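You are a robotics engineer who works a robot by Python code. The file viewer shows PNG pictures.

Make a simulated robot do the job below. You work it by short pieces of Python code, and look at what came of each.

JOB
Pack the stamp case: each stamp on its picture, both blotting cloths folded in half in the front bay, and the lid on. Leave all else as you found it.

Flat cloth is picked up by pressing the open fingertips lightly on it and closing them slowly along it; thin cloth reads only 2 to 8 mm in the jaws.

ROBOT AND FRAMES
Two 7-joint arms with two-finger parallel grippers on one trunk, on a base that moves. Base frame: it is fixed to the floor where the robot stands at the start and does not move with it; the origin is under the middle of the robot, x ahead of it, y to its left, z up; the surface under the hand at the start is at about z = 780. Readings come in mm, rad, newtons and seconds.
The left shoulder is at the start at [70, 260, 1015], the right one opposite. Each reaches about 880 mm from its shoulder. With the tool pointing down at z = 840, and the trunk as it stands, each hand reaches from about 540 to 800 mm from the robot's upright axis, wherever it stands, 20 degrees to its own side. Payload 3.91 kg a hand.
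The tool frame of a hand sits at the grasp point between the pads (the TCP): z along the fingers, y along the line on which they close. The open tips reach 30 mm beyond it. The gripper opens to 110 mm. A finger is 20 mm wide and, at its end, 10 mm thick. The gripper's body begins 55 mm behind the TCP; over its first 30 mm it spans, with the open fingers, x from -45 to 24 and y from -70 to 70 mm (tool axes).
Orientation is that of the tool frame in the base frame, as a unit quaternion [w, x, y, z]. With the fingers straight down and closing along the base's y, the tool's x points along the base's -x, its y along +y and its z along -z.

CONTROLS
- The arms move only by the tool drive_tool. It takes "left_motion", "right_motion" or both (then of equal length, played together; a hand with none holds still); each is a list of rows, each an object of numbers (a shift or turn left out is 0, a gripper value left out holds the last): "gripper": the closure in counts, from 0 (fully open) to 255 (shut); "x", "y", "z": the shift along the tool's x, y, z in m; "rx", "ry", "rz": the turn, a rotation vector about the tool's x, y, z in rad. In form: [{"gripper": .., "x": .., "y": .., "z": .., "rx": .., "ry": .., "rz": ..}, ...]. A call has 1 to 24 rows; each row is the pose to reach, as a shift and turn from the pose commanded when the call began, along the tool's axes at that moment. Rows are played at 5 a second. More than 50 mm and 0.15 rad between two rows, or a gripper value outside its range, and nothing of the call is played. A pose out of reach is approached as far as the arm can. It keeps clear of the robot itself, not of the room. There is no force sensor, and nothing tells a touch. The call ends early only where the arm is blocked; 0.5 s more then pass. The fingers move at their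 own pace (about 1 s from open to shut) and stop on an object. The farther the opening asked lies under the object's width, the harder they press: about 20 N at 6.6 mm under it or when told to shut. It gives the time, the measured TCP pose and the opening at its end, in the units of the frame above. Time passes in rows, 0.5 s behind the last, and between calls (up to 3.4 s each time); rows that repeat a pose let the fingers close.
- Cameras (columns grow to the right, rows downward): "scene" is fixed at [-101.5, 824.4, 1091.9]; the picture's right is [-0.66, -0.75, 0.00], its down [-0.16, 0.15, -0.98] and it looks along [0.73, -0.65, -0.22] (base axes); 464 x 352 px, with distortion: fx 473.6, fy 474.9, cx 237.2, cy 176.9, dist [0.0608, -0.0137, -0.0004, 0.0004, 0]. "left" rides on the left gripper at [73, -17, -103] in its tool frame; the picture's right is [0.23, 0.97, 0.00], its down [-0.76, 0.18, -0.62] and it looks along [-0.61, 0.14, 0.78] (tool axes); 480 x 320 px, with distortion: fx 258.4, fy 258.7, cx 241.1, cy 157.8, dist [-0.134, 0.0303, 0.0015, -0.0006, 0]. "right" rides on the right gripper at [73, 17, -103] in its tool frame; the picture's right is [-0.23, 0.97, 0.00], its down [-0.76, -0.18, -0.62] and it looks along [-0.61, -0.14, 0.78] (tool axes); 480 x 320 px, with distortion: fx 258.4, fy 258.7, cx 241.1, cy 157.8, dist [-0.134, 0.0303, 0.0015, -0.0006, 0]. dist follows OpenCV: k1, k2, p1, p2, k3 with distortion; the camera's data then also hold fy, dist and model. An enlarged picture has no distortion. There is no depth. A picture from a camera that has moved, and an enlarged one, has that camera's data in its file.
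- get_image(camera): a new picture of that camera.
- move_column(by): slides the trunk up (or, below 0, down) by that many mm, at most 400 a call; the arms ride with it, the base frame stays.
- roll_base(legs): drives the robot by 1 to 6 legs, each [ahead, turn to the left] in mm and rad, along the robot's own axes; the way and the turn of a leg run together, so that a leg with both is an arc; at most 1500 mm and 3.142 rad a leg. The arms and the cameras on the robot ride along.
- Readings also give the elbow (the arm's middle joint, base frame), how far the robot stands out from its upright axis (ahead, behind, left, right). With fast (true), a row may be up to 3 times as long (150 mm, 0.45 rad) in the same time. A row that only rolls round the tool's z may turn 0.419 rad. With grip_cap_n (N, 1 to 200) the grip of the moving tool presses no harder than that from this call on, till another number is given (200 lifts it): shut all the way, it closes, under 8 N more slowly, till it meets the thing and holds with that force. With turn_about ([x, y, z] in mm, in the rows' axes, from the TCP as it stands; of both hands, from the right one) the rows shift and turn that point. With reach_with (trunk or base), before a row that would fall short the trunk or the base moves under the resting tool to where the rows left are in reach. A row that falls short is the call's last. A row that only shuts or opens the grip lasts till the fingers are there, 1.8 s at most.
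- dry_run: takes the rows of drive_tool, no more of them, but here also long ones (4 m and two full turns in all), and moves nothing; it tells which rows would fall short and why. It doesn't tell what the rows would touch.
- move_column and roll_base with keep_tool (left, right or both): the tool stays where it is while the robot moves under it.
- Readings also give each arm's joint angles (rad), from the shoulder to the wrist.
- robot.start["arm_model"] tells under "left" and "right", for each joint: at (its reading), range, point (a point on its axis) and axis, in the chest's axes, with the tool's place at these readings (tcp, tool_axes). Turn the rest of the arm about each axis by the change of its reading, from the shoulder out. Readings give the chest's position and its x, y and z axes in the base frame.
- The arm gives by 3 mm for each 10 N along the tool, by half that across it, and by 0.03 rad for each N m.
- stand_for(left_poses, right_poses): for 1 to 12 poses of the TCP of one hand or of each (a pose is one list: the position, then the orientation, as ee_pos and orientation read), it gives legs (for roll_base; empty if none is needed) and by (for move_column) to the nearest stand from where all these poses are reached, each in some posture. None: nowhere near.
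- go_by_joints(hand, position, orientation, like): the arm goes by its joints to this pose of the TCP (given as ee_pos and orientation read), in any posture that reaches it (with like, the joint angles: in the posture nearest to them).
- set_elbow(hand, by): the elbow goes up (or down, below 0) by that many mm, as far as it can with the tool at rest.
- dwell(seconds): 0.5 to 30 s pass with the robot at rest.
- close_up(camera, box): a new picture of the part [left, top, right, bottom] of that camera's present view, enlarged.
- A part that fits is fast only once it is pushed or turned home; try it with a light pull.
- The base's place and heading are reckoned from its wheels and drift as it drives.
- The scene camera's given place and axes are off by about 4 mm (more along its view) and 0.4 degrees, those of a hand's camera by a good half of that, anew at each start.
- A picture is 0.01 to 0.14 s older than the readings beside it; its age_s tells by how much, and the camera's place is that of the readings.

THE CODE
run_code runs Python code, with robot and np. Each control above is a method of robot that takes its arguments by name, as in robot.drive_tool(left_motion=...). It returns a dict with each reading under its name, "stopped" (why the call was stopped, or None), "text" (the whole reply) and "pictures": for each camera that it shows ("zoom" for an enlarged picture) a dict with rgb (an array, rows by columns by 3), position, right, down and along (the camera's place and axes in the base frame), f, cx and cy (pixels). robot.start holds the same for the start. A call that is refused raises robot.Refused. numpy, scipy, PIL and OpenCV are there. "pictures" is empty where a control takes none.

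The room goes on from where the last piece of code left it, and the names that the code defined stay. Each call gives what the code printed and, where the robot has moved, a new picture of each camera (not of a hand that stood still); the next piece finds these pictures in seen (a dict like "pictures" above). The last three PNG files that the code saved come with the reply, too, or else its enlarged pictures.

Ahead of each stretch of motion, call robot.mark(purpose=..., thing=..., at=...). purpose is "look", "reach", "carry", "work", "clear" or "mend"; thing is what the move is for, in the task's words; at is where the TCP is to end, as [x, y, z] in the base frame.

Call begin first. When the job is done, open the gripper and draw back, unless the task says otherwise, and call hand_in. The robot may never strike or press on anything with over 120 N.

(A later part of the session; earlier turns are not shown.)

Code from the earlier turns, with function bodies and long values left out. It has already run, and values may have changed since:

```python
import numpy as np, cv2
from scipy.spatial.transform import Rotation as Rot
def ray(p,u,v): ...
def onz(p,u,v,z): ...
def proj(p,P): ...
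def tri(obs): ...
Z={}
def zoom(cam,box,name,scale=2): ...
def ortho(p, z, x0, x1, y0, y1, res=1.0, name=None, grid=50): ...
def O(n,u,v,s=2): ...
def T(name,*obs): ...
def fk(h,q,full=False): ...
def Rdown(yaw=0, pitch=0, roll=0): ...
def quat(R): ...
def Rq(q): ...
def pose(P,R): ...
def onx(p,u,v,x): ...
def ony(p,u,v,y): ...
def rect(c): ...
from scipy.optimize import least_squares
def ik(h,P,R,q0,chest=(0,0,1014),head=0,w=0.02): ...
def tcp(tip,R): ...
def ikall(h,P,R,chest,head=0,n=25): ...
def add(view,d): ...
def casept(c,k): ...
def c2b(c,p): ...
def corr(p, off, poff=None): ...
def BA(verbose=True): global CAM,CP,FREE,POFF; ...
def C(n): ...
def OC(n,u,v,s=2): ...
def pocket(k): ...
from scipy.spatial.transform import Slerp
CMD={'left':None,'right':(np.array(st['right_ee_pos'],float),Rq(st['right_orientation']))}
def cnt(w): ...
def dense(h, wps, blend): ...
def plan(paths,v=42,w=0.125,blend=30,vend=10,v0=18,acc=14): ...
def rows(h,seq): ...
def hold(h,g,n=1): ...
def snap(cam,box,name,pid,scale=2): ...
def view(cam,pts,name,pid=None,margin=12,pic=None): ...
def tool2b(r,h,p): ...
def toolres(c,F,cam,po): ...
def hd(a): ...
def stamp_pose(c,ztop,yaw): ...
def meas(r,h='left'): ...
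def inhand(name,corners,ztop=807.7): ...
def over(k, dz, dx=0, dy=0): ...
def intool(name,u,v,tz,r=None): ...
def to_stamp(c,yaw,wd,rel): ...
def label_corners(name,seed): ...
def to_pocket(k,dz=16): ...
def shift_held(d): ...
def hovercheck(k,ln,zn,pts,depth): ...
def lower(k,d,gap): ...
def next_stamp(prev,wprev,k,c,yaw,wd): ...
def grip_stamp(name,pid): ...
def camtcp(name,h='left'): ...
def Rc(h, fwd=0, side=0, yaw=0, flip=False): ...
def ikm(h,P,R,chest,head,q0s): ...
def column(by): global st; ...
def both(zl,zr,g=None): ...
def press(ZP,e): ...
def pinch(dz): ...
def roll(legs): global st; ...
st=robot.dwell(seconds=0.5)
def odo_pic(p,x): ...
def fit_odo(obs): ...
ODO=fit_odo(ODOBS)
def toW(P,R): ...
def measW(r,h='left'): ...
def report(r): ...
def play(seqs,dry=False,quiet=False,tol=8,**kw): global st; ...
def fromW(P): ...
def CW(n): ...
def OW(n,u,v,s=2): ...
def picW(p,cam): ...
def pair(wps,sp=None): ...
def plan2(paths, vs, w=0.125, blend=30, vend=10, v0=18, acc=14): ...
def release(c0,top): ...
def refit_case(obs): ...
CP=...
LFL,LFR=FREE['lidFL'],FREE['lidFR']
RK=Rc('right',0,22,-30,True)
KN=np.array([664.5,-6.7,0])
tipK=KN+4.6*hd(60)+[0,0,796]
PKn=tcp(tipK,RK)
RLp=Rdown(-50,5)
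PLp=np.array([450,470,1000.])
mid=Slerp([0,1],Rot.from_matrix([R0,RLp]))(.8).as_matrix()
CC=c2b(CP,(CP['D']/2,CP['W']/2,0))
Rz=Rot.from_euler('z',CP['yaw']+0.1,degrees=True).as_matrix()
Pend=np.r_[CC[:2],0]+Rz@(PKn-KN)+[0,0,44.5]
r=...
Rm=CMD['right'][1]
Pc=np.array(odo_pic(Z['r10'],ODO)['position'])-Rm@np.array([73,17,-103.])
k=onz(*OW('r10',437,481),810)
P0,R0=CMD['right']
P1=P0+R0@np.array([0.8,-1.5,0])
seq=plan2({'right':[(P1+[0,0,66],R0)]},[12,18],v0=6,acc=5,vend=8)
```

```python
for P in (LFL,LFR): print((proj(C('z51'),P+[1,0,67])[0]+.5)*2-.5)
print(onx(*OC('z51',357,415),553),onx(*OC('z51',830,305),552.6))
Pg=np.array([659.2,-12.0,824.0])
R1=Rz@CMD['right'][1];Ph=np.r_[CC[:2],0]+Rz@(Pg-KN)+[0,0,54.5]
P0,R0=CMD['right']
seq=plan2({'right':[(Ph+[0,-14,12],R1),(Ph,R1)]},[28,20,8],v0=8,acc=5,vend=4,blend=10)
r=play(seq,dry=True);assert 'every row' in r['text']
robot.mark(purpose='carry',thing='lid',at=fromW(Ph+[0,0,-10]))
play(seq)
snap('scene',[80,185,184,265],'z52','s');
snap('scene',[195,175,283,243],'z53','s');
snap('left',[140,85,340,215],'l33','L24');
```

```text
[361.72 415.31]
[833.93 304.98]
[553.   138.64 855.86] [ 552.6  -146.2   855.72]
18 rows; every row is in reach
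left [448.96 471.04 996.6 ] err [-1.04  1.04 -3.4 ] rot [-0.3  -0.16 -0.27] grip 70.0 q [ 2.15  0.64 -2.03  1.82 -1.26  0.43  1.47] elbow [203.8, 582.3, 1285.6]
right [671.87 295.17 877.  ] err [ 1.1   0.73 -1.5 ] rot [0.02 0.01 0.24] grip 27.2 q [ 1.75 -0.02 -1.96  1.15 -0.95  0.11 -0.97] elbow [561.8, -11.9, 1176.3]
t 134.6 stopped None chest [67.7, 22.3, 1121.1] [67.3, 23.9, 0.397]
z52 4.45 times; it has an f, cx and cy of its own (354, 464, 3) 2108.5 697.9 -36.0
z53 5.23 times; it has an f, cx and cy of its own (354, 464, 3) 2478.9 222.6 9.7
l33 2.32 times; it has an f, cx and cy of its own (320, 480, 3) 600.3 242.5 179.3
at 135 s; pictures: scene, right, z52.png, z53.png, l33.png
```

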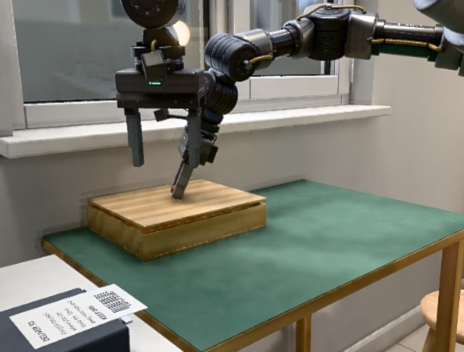

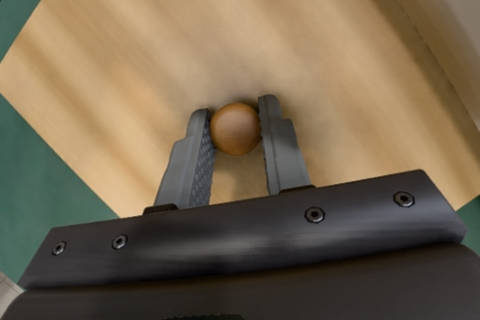

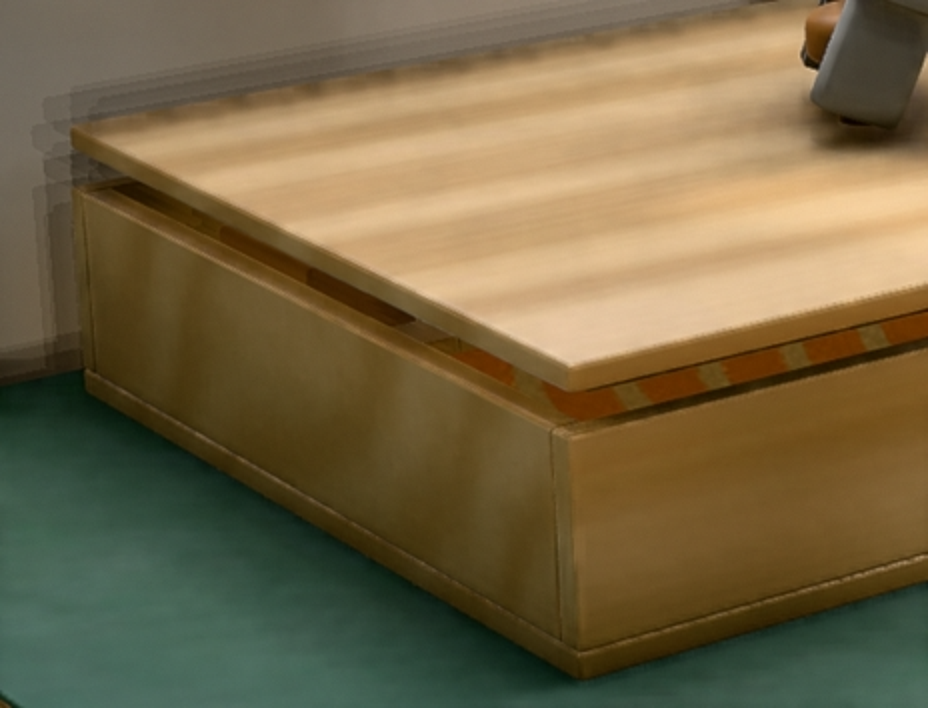

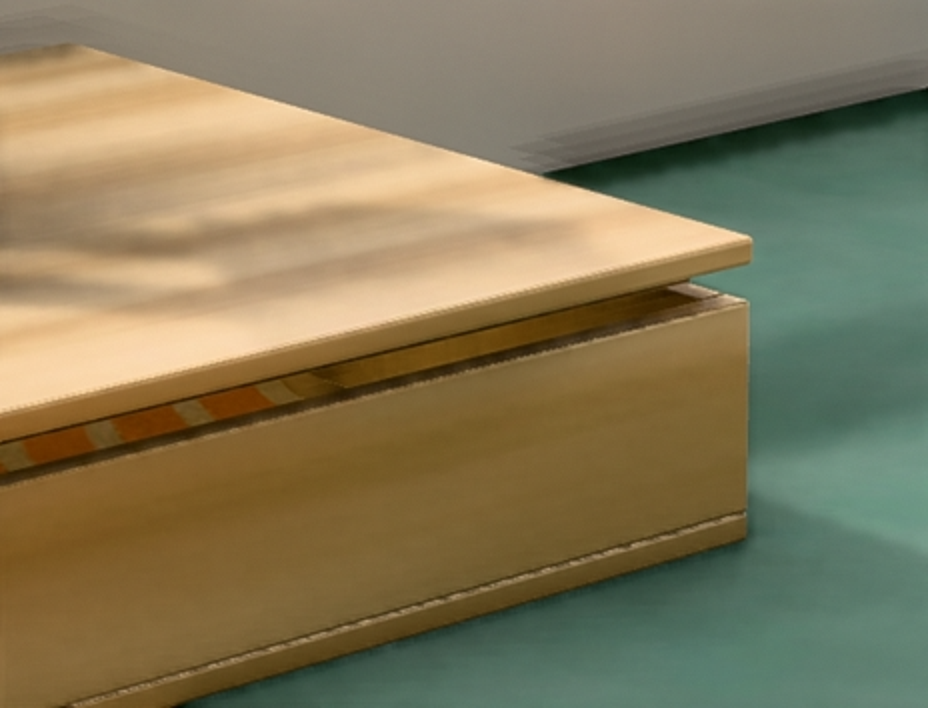

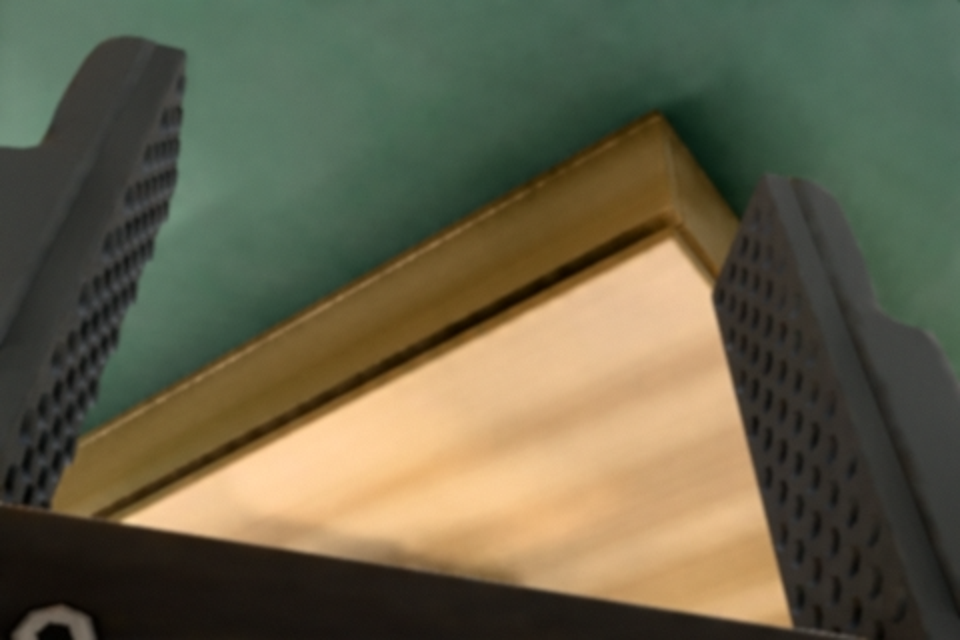

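```python
LO=[('z52','FLt',(569-571,369-437)),('z52','BLt',(71-73,128-190)),('z53','FRt',(752-749,239-302)),('l33','FLt',(675-673,237-211))]
def f(x):
    r=[]
    for n,k,d in LO:
        P=casept(CP,k);c=np.r_[CC[:2],828.6];Q=c+Rot.from_euler('xyz',[x[4],x[5],x[3]],degrees=True).apply(P-c)+x[:3]
        r+=list(((proj(CW(n),Q)[0]-proj(CW(n),P)[0])*2-d)/1.2)
    return np.r_[r,x[4]/.3,x[5]/.3]
s=least_squares(f,[0,0,12,0,0,0]);print(s.x,s.fun.round(1),np.sqrt(np.diag(np.linalg.inv(s.jac.T@s.jac))))
p=robot.get_image(camera='right')['pictures']['right'];print(np.array(odo_pic(p,ODO)['position'])-CMD['right'][1]@np.array([73,17,-103.])-CMD['right'][0])
```

```text
[-1.55  0.47 14.15 -0.01  0.12 -0.28] [ 0.6  0.4 -1.4  0.3  1.4 -0.   0.9  1.1  0.4 -0.9] [0.42 0.29 0.22 0.07 0.07 0.09]
[ 0.92 -1.39  0.35]
at 135 s; pictures: none, as the robot has not moved
```

```python
P0,R0=CMD['right'];P1=P0+[1.9,-1.0,0]
robot.mark(purpose='carry',thing='lid',at=fromW(P1+[0,0,-9.5]))
play({'right':[(P1+[0,0,-dz],R0,255) for dz in (1,2.5,4.5,6.5,8.5,10.5)]})
snap('scene',[80,185,184,265],'z54','s');
snap('scene',[195,175,283,243],'z55','s');
```

```text
left [448.96 470.94 996.7 ] err [-1.04  0.94 -3.3 ] rot [-0.3  -0.16 -0.27] grip 70.0 q [ 2.15  0.63 -2.03  1.82 -1.26  0.43  1.47] elbow [203.8, 582.3, 1285.6]
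right [671.64 292.57 870.7 ] err [-1.03 -0.86  2.7 ] rot [0.02 0.01 0.24] grip 27.2 q [ 1.74 -0.02 -1.97  1.15 -0.94  0.1  -0.97] elbow [564.2, -11.2, 1172.3]
t 136.0 stopped None chest [67.7, 22.2, 1121.2] [67.3, 23.9, 0.397]
z54 4.45 times; it has an f, cx and cy of its own (354, 464, 3) 2108.5 697.9 -36.0
z55 5.23 times; it has an f, cx and cy of its own (354, 464, 3) 2478.9 222.6 9.7
at 136 s; pictures: scene, right, z54.png, z55.png
```

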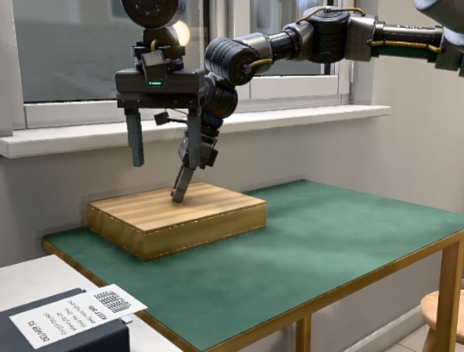

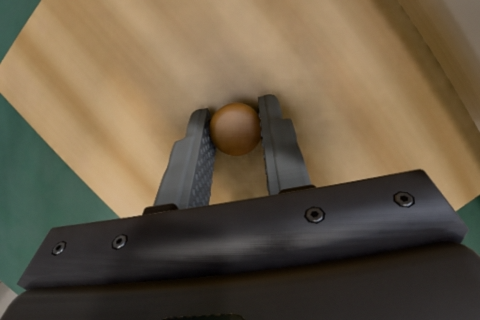

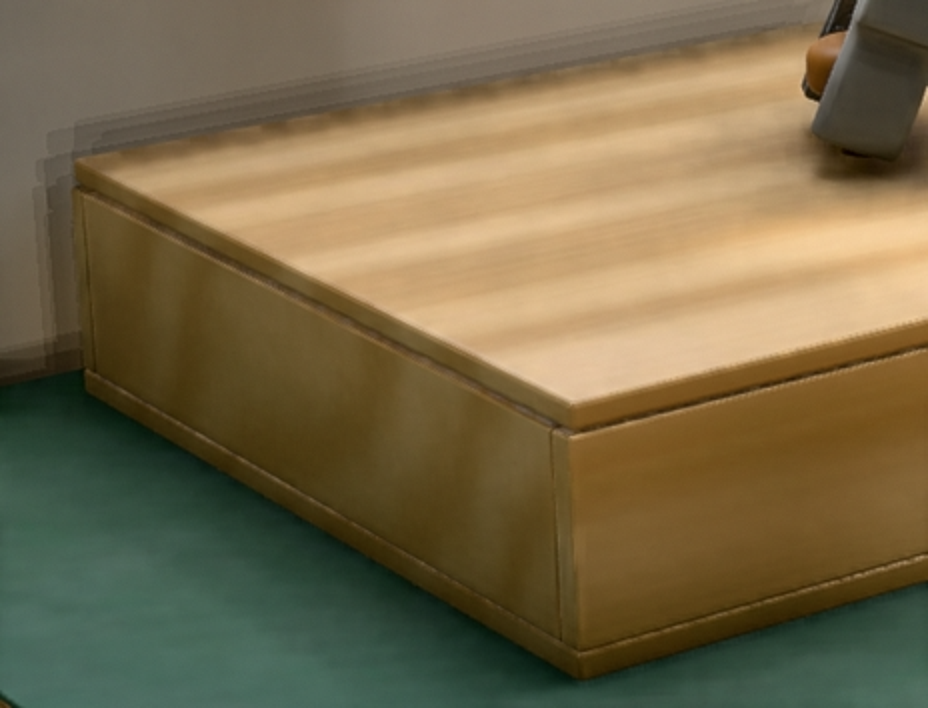

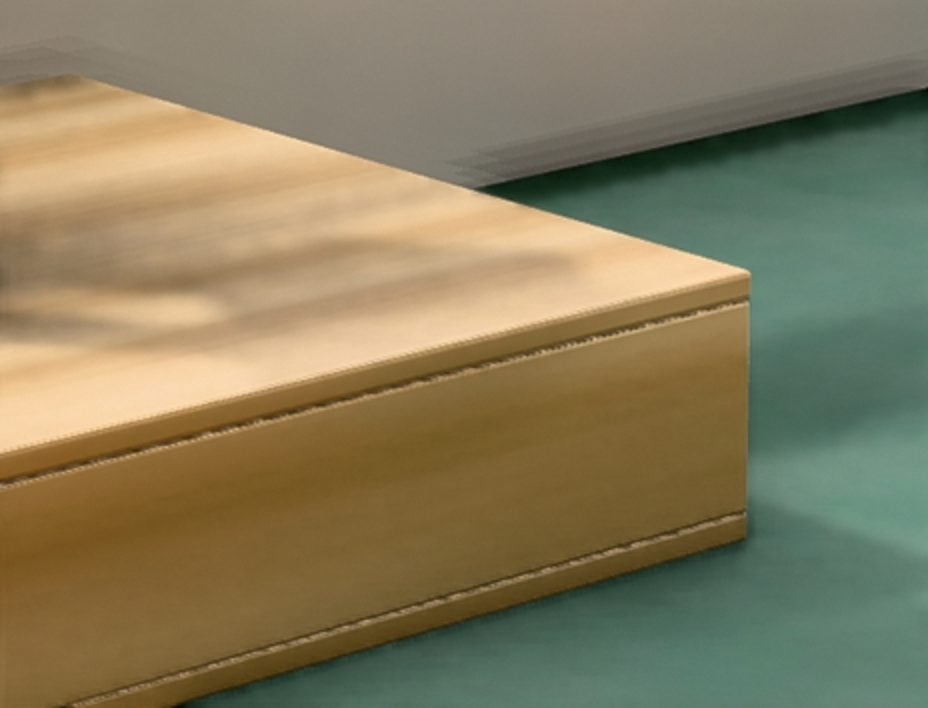

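```python
snap('scene',[128,222,168,264],'z56','s');
snap('scene',[235,194,275,232],'z57','s');
snap('left',[240,95,320,150],'l34','L24');
```

```text
z56 8.48 times; it has an f, cx and cy of its own (354, 464, 3) 4015.6 986.1 -380.1
z57 9.35 times; it has an f, cx and cy of its own (354, 464, 3) 4430.2 65.3 -159.4
l34 5.68 times; it has an f, cx and cy of its own (320, 480, 3) 1466.7 14.1 364.1
at 136 s; pictures: z56.png, z57.png, l34.png
```

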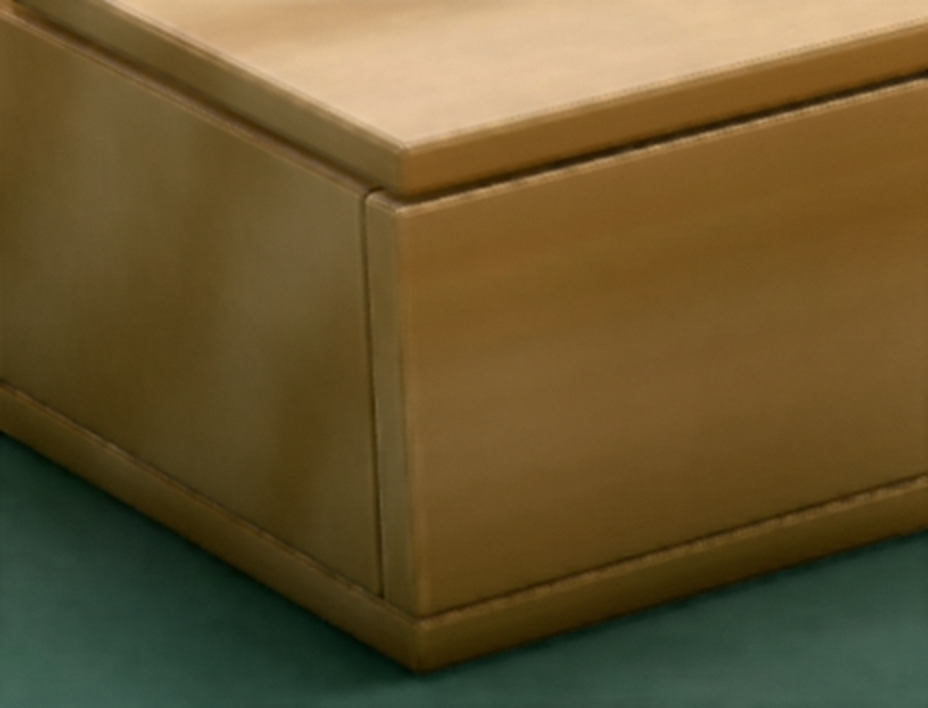

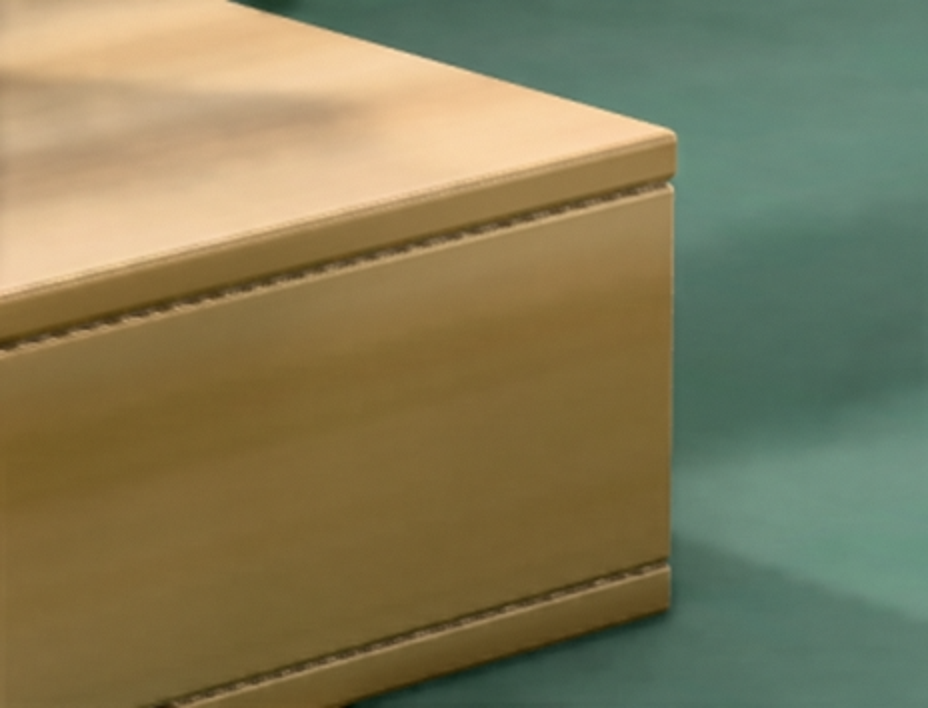

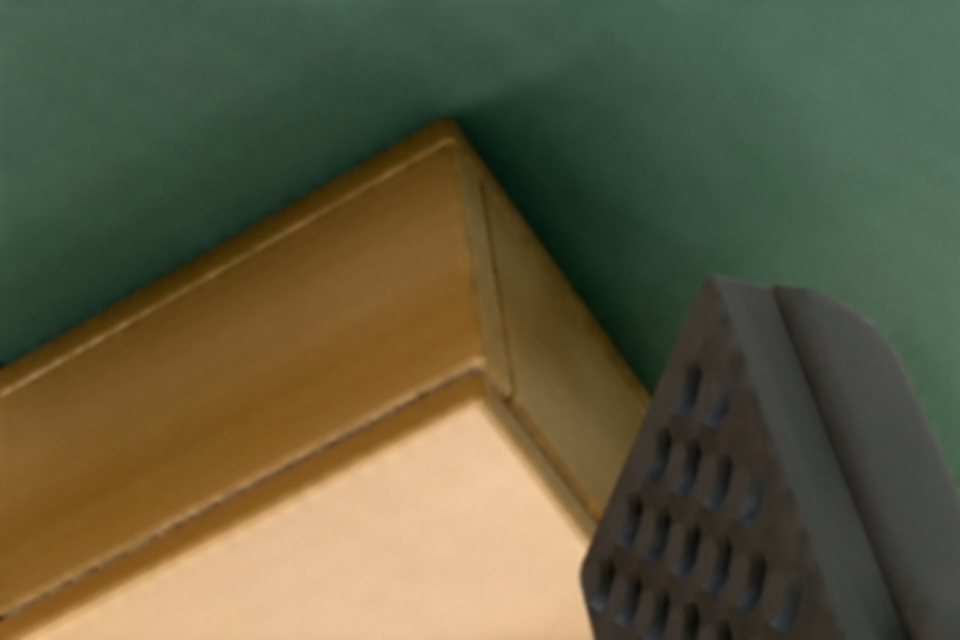

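```python
P0,R0=CMD['right']
robot.mark(purpose='work',thing='lid',at=fromW(P0+[0,0,-1]))
play({'right':[(P0+[0,0,-dz],R0,255) for dz in (1.5,3,4)]},tol=12)
snap('scene',[128,222,168,264],'z58','s');
snap('scene',[235,194,275,232],'z59','s');
```

```text
left [449.56 471.03 997.5 ] err [-0.44  1.03 -2.5 ] rot [-0.2  -0.21 -0.27] grip 70.0 q [ 2.15  0.64 -2.03  1.82 -1.26  0.43  1.47] elbow [203.8, 582.3, 1285.6]
right [671.74 292.87 870.5 ] err [-0.93 -0.57  6.5 ] rot [ 0.2  -0.27  0.11] grip 27.2 q [ 1.73 -0.02 -1.97  1.14 -0.94  0.1  -0.98] elbow [564.2, -11.2, 1172.3]
t 136.6 stopped None chest [66.9, 21.3, 1121.5] [67.3, 23.9, 0.397]
z58 8.48 times; it has an f, cx and cy of its own (354, 464, 3) 4015.6 986.1 -380.1
z59 9.35 times; it has an f, cx and cy of its own (354, 464, 3) 4430.2 65.3 -159.4
at 137 s; pictures: scene, z58.png, z59.png
```

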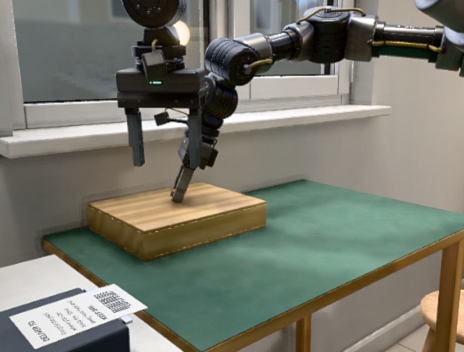

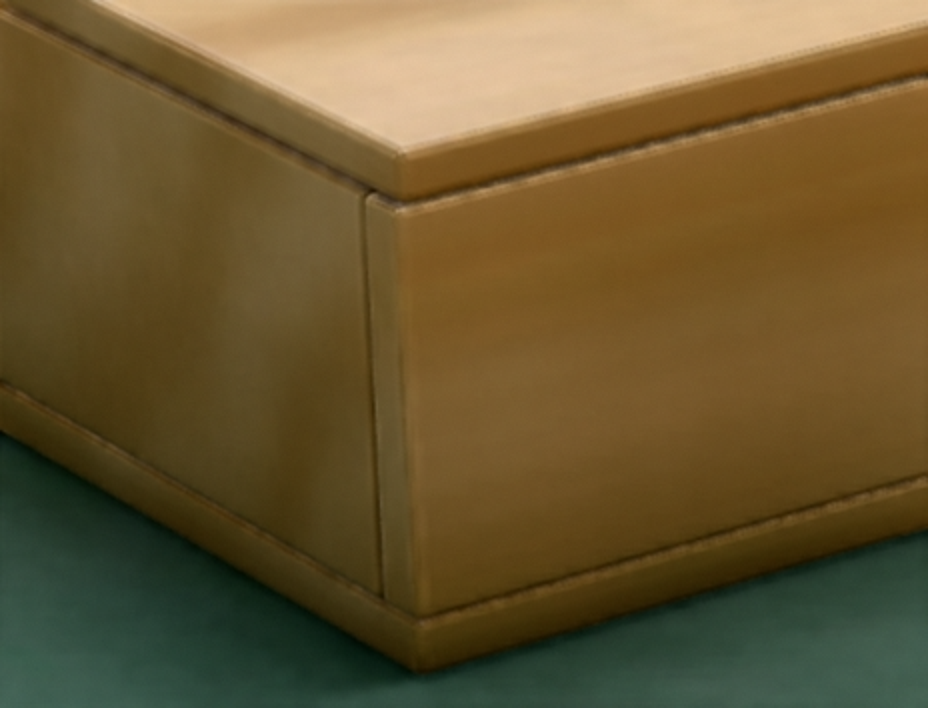

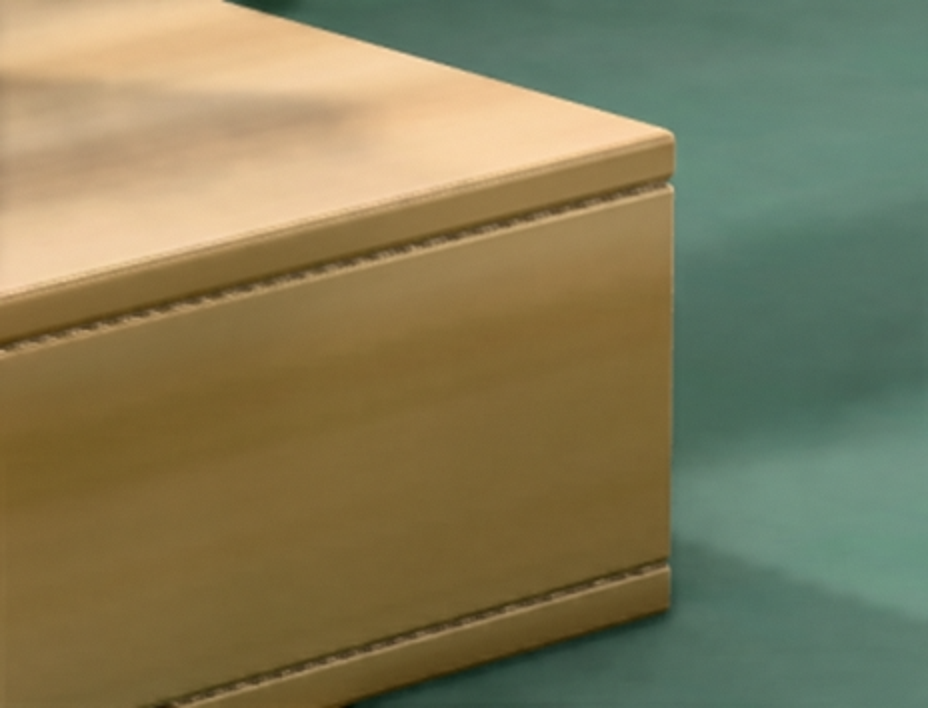

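```python
P0,R0=CMD['right'];P1=P0+[0,0,5.5];Pb=np.array([520,130,990.])
robot.mark(purpose='clear',thing='lid',at=fromW(Pb))
play({'right':[(P0+[0,0,3],R0,255),(P1,R0,255),(P1,R0,cnt(52))]},quiet=True)
seq=plan2({'right':[(P1-50*R0[:,2],R0,cnt(70)),(Pb,Rc('right',0,10,-30,True),0)]},[14,26,36],v0=10,acc=8,vend=10,blend=25)
n=len(seq['right']);seq['left']=[(CMD['left'][0],CMD['left'][1],0.)]*n
r=play(seq,dry=True);assert 'every row' in r['text']
play(seq)
snap('scene',[75,160,285,275],'z60','s');
snap('scene',[80,185,184,265],'z61','s');
```

```text
12 rows; every row is in reach
left [449.87 471.63 997.4 ] err [-0.13  1.63 -2.6 ] rot [-0.26 -0.29  0.4 ] grip 110.1 q [ 2.16  0.63 -2.03  1.82 -1.27  0.44  1.48] elbow [204.5, 584.2, 1284.9]
right [520.19 129.73 990.4 ] err [ 0.19 -0.27  0.4 ] rot [ 0.09 -0.19  0.11] grip 108.2 q [ 2.09  0.28 -1.78  2.05 -1.21  0.25 -0.43] elbow [560.6, -132.2, 1298.0]
t 140.8 stopped None chest [67.3, 23.3, 1119.7] [67.3, 23.9, 0.397]
z60 2.22 times; it has an f, cx and cy of its own (354, 464, 3) 1051.8 357.9 87.5
z61 4.45 times; it has an f, cx and cy of its own (354, 464, 3) 2108.5 697.9 -36.0
at 141 s; pictures: scene, right, left, z60.png, z61.png
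```

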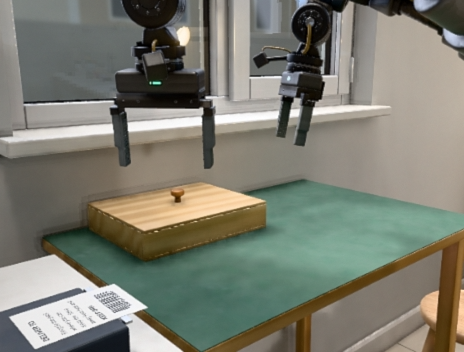

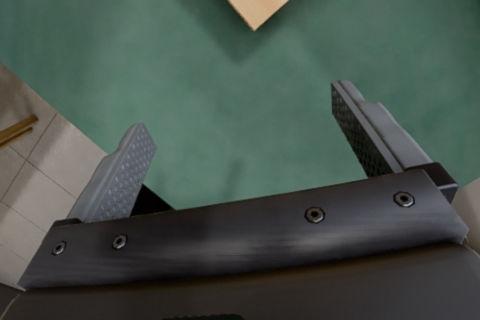

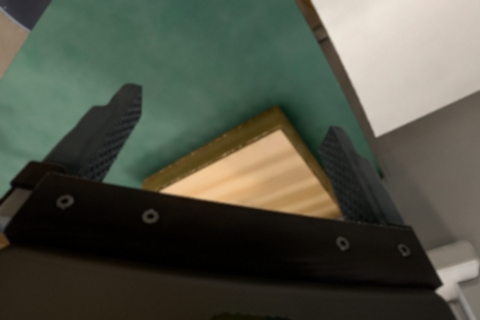

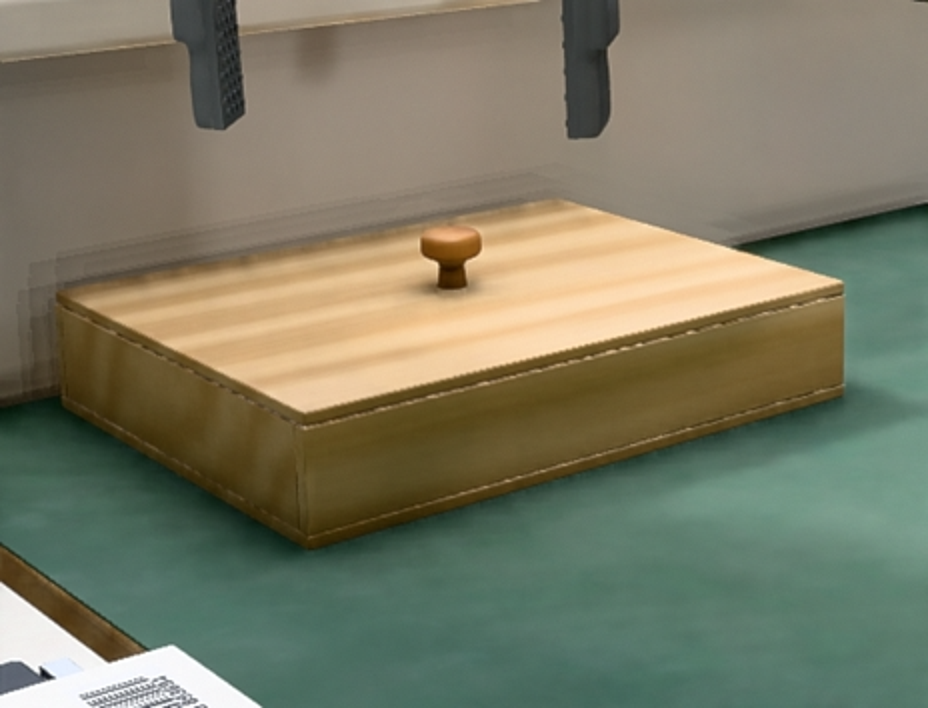

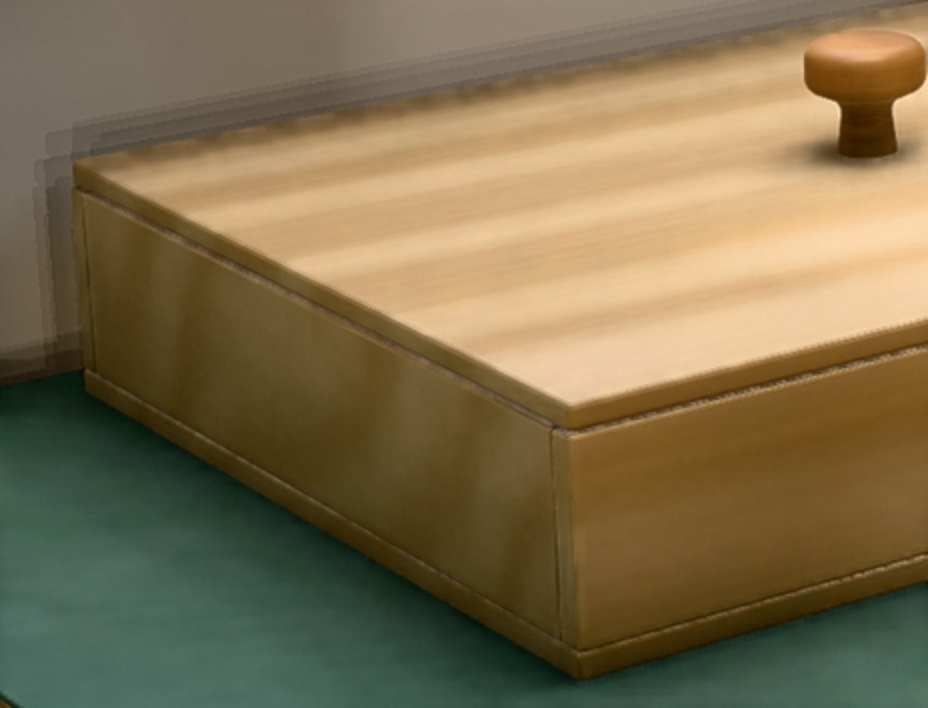

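Request:
hand_in()

```text
Handed in.
```

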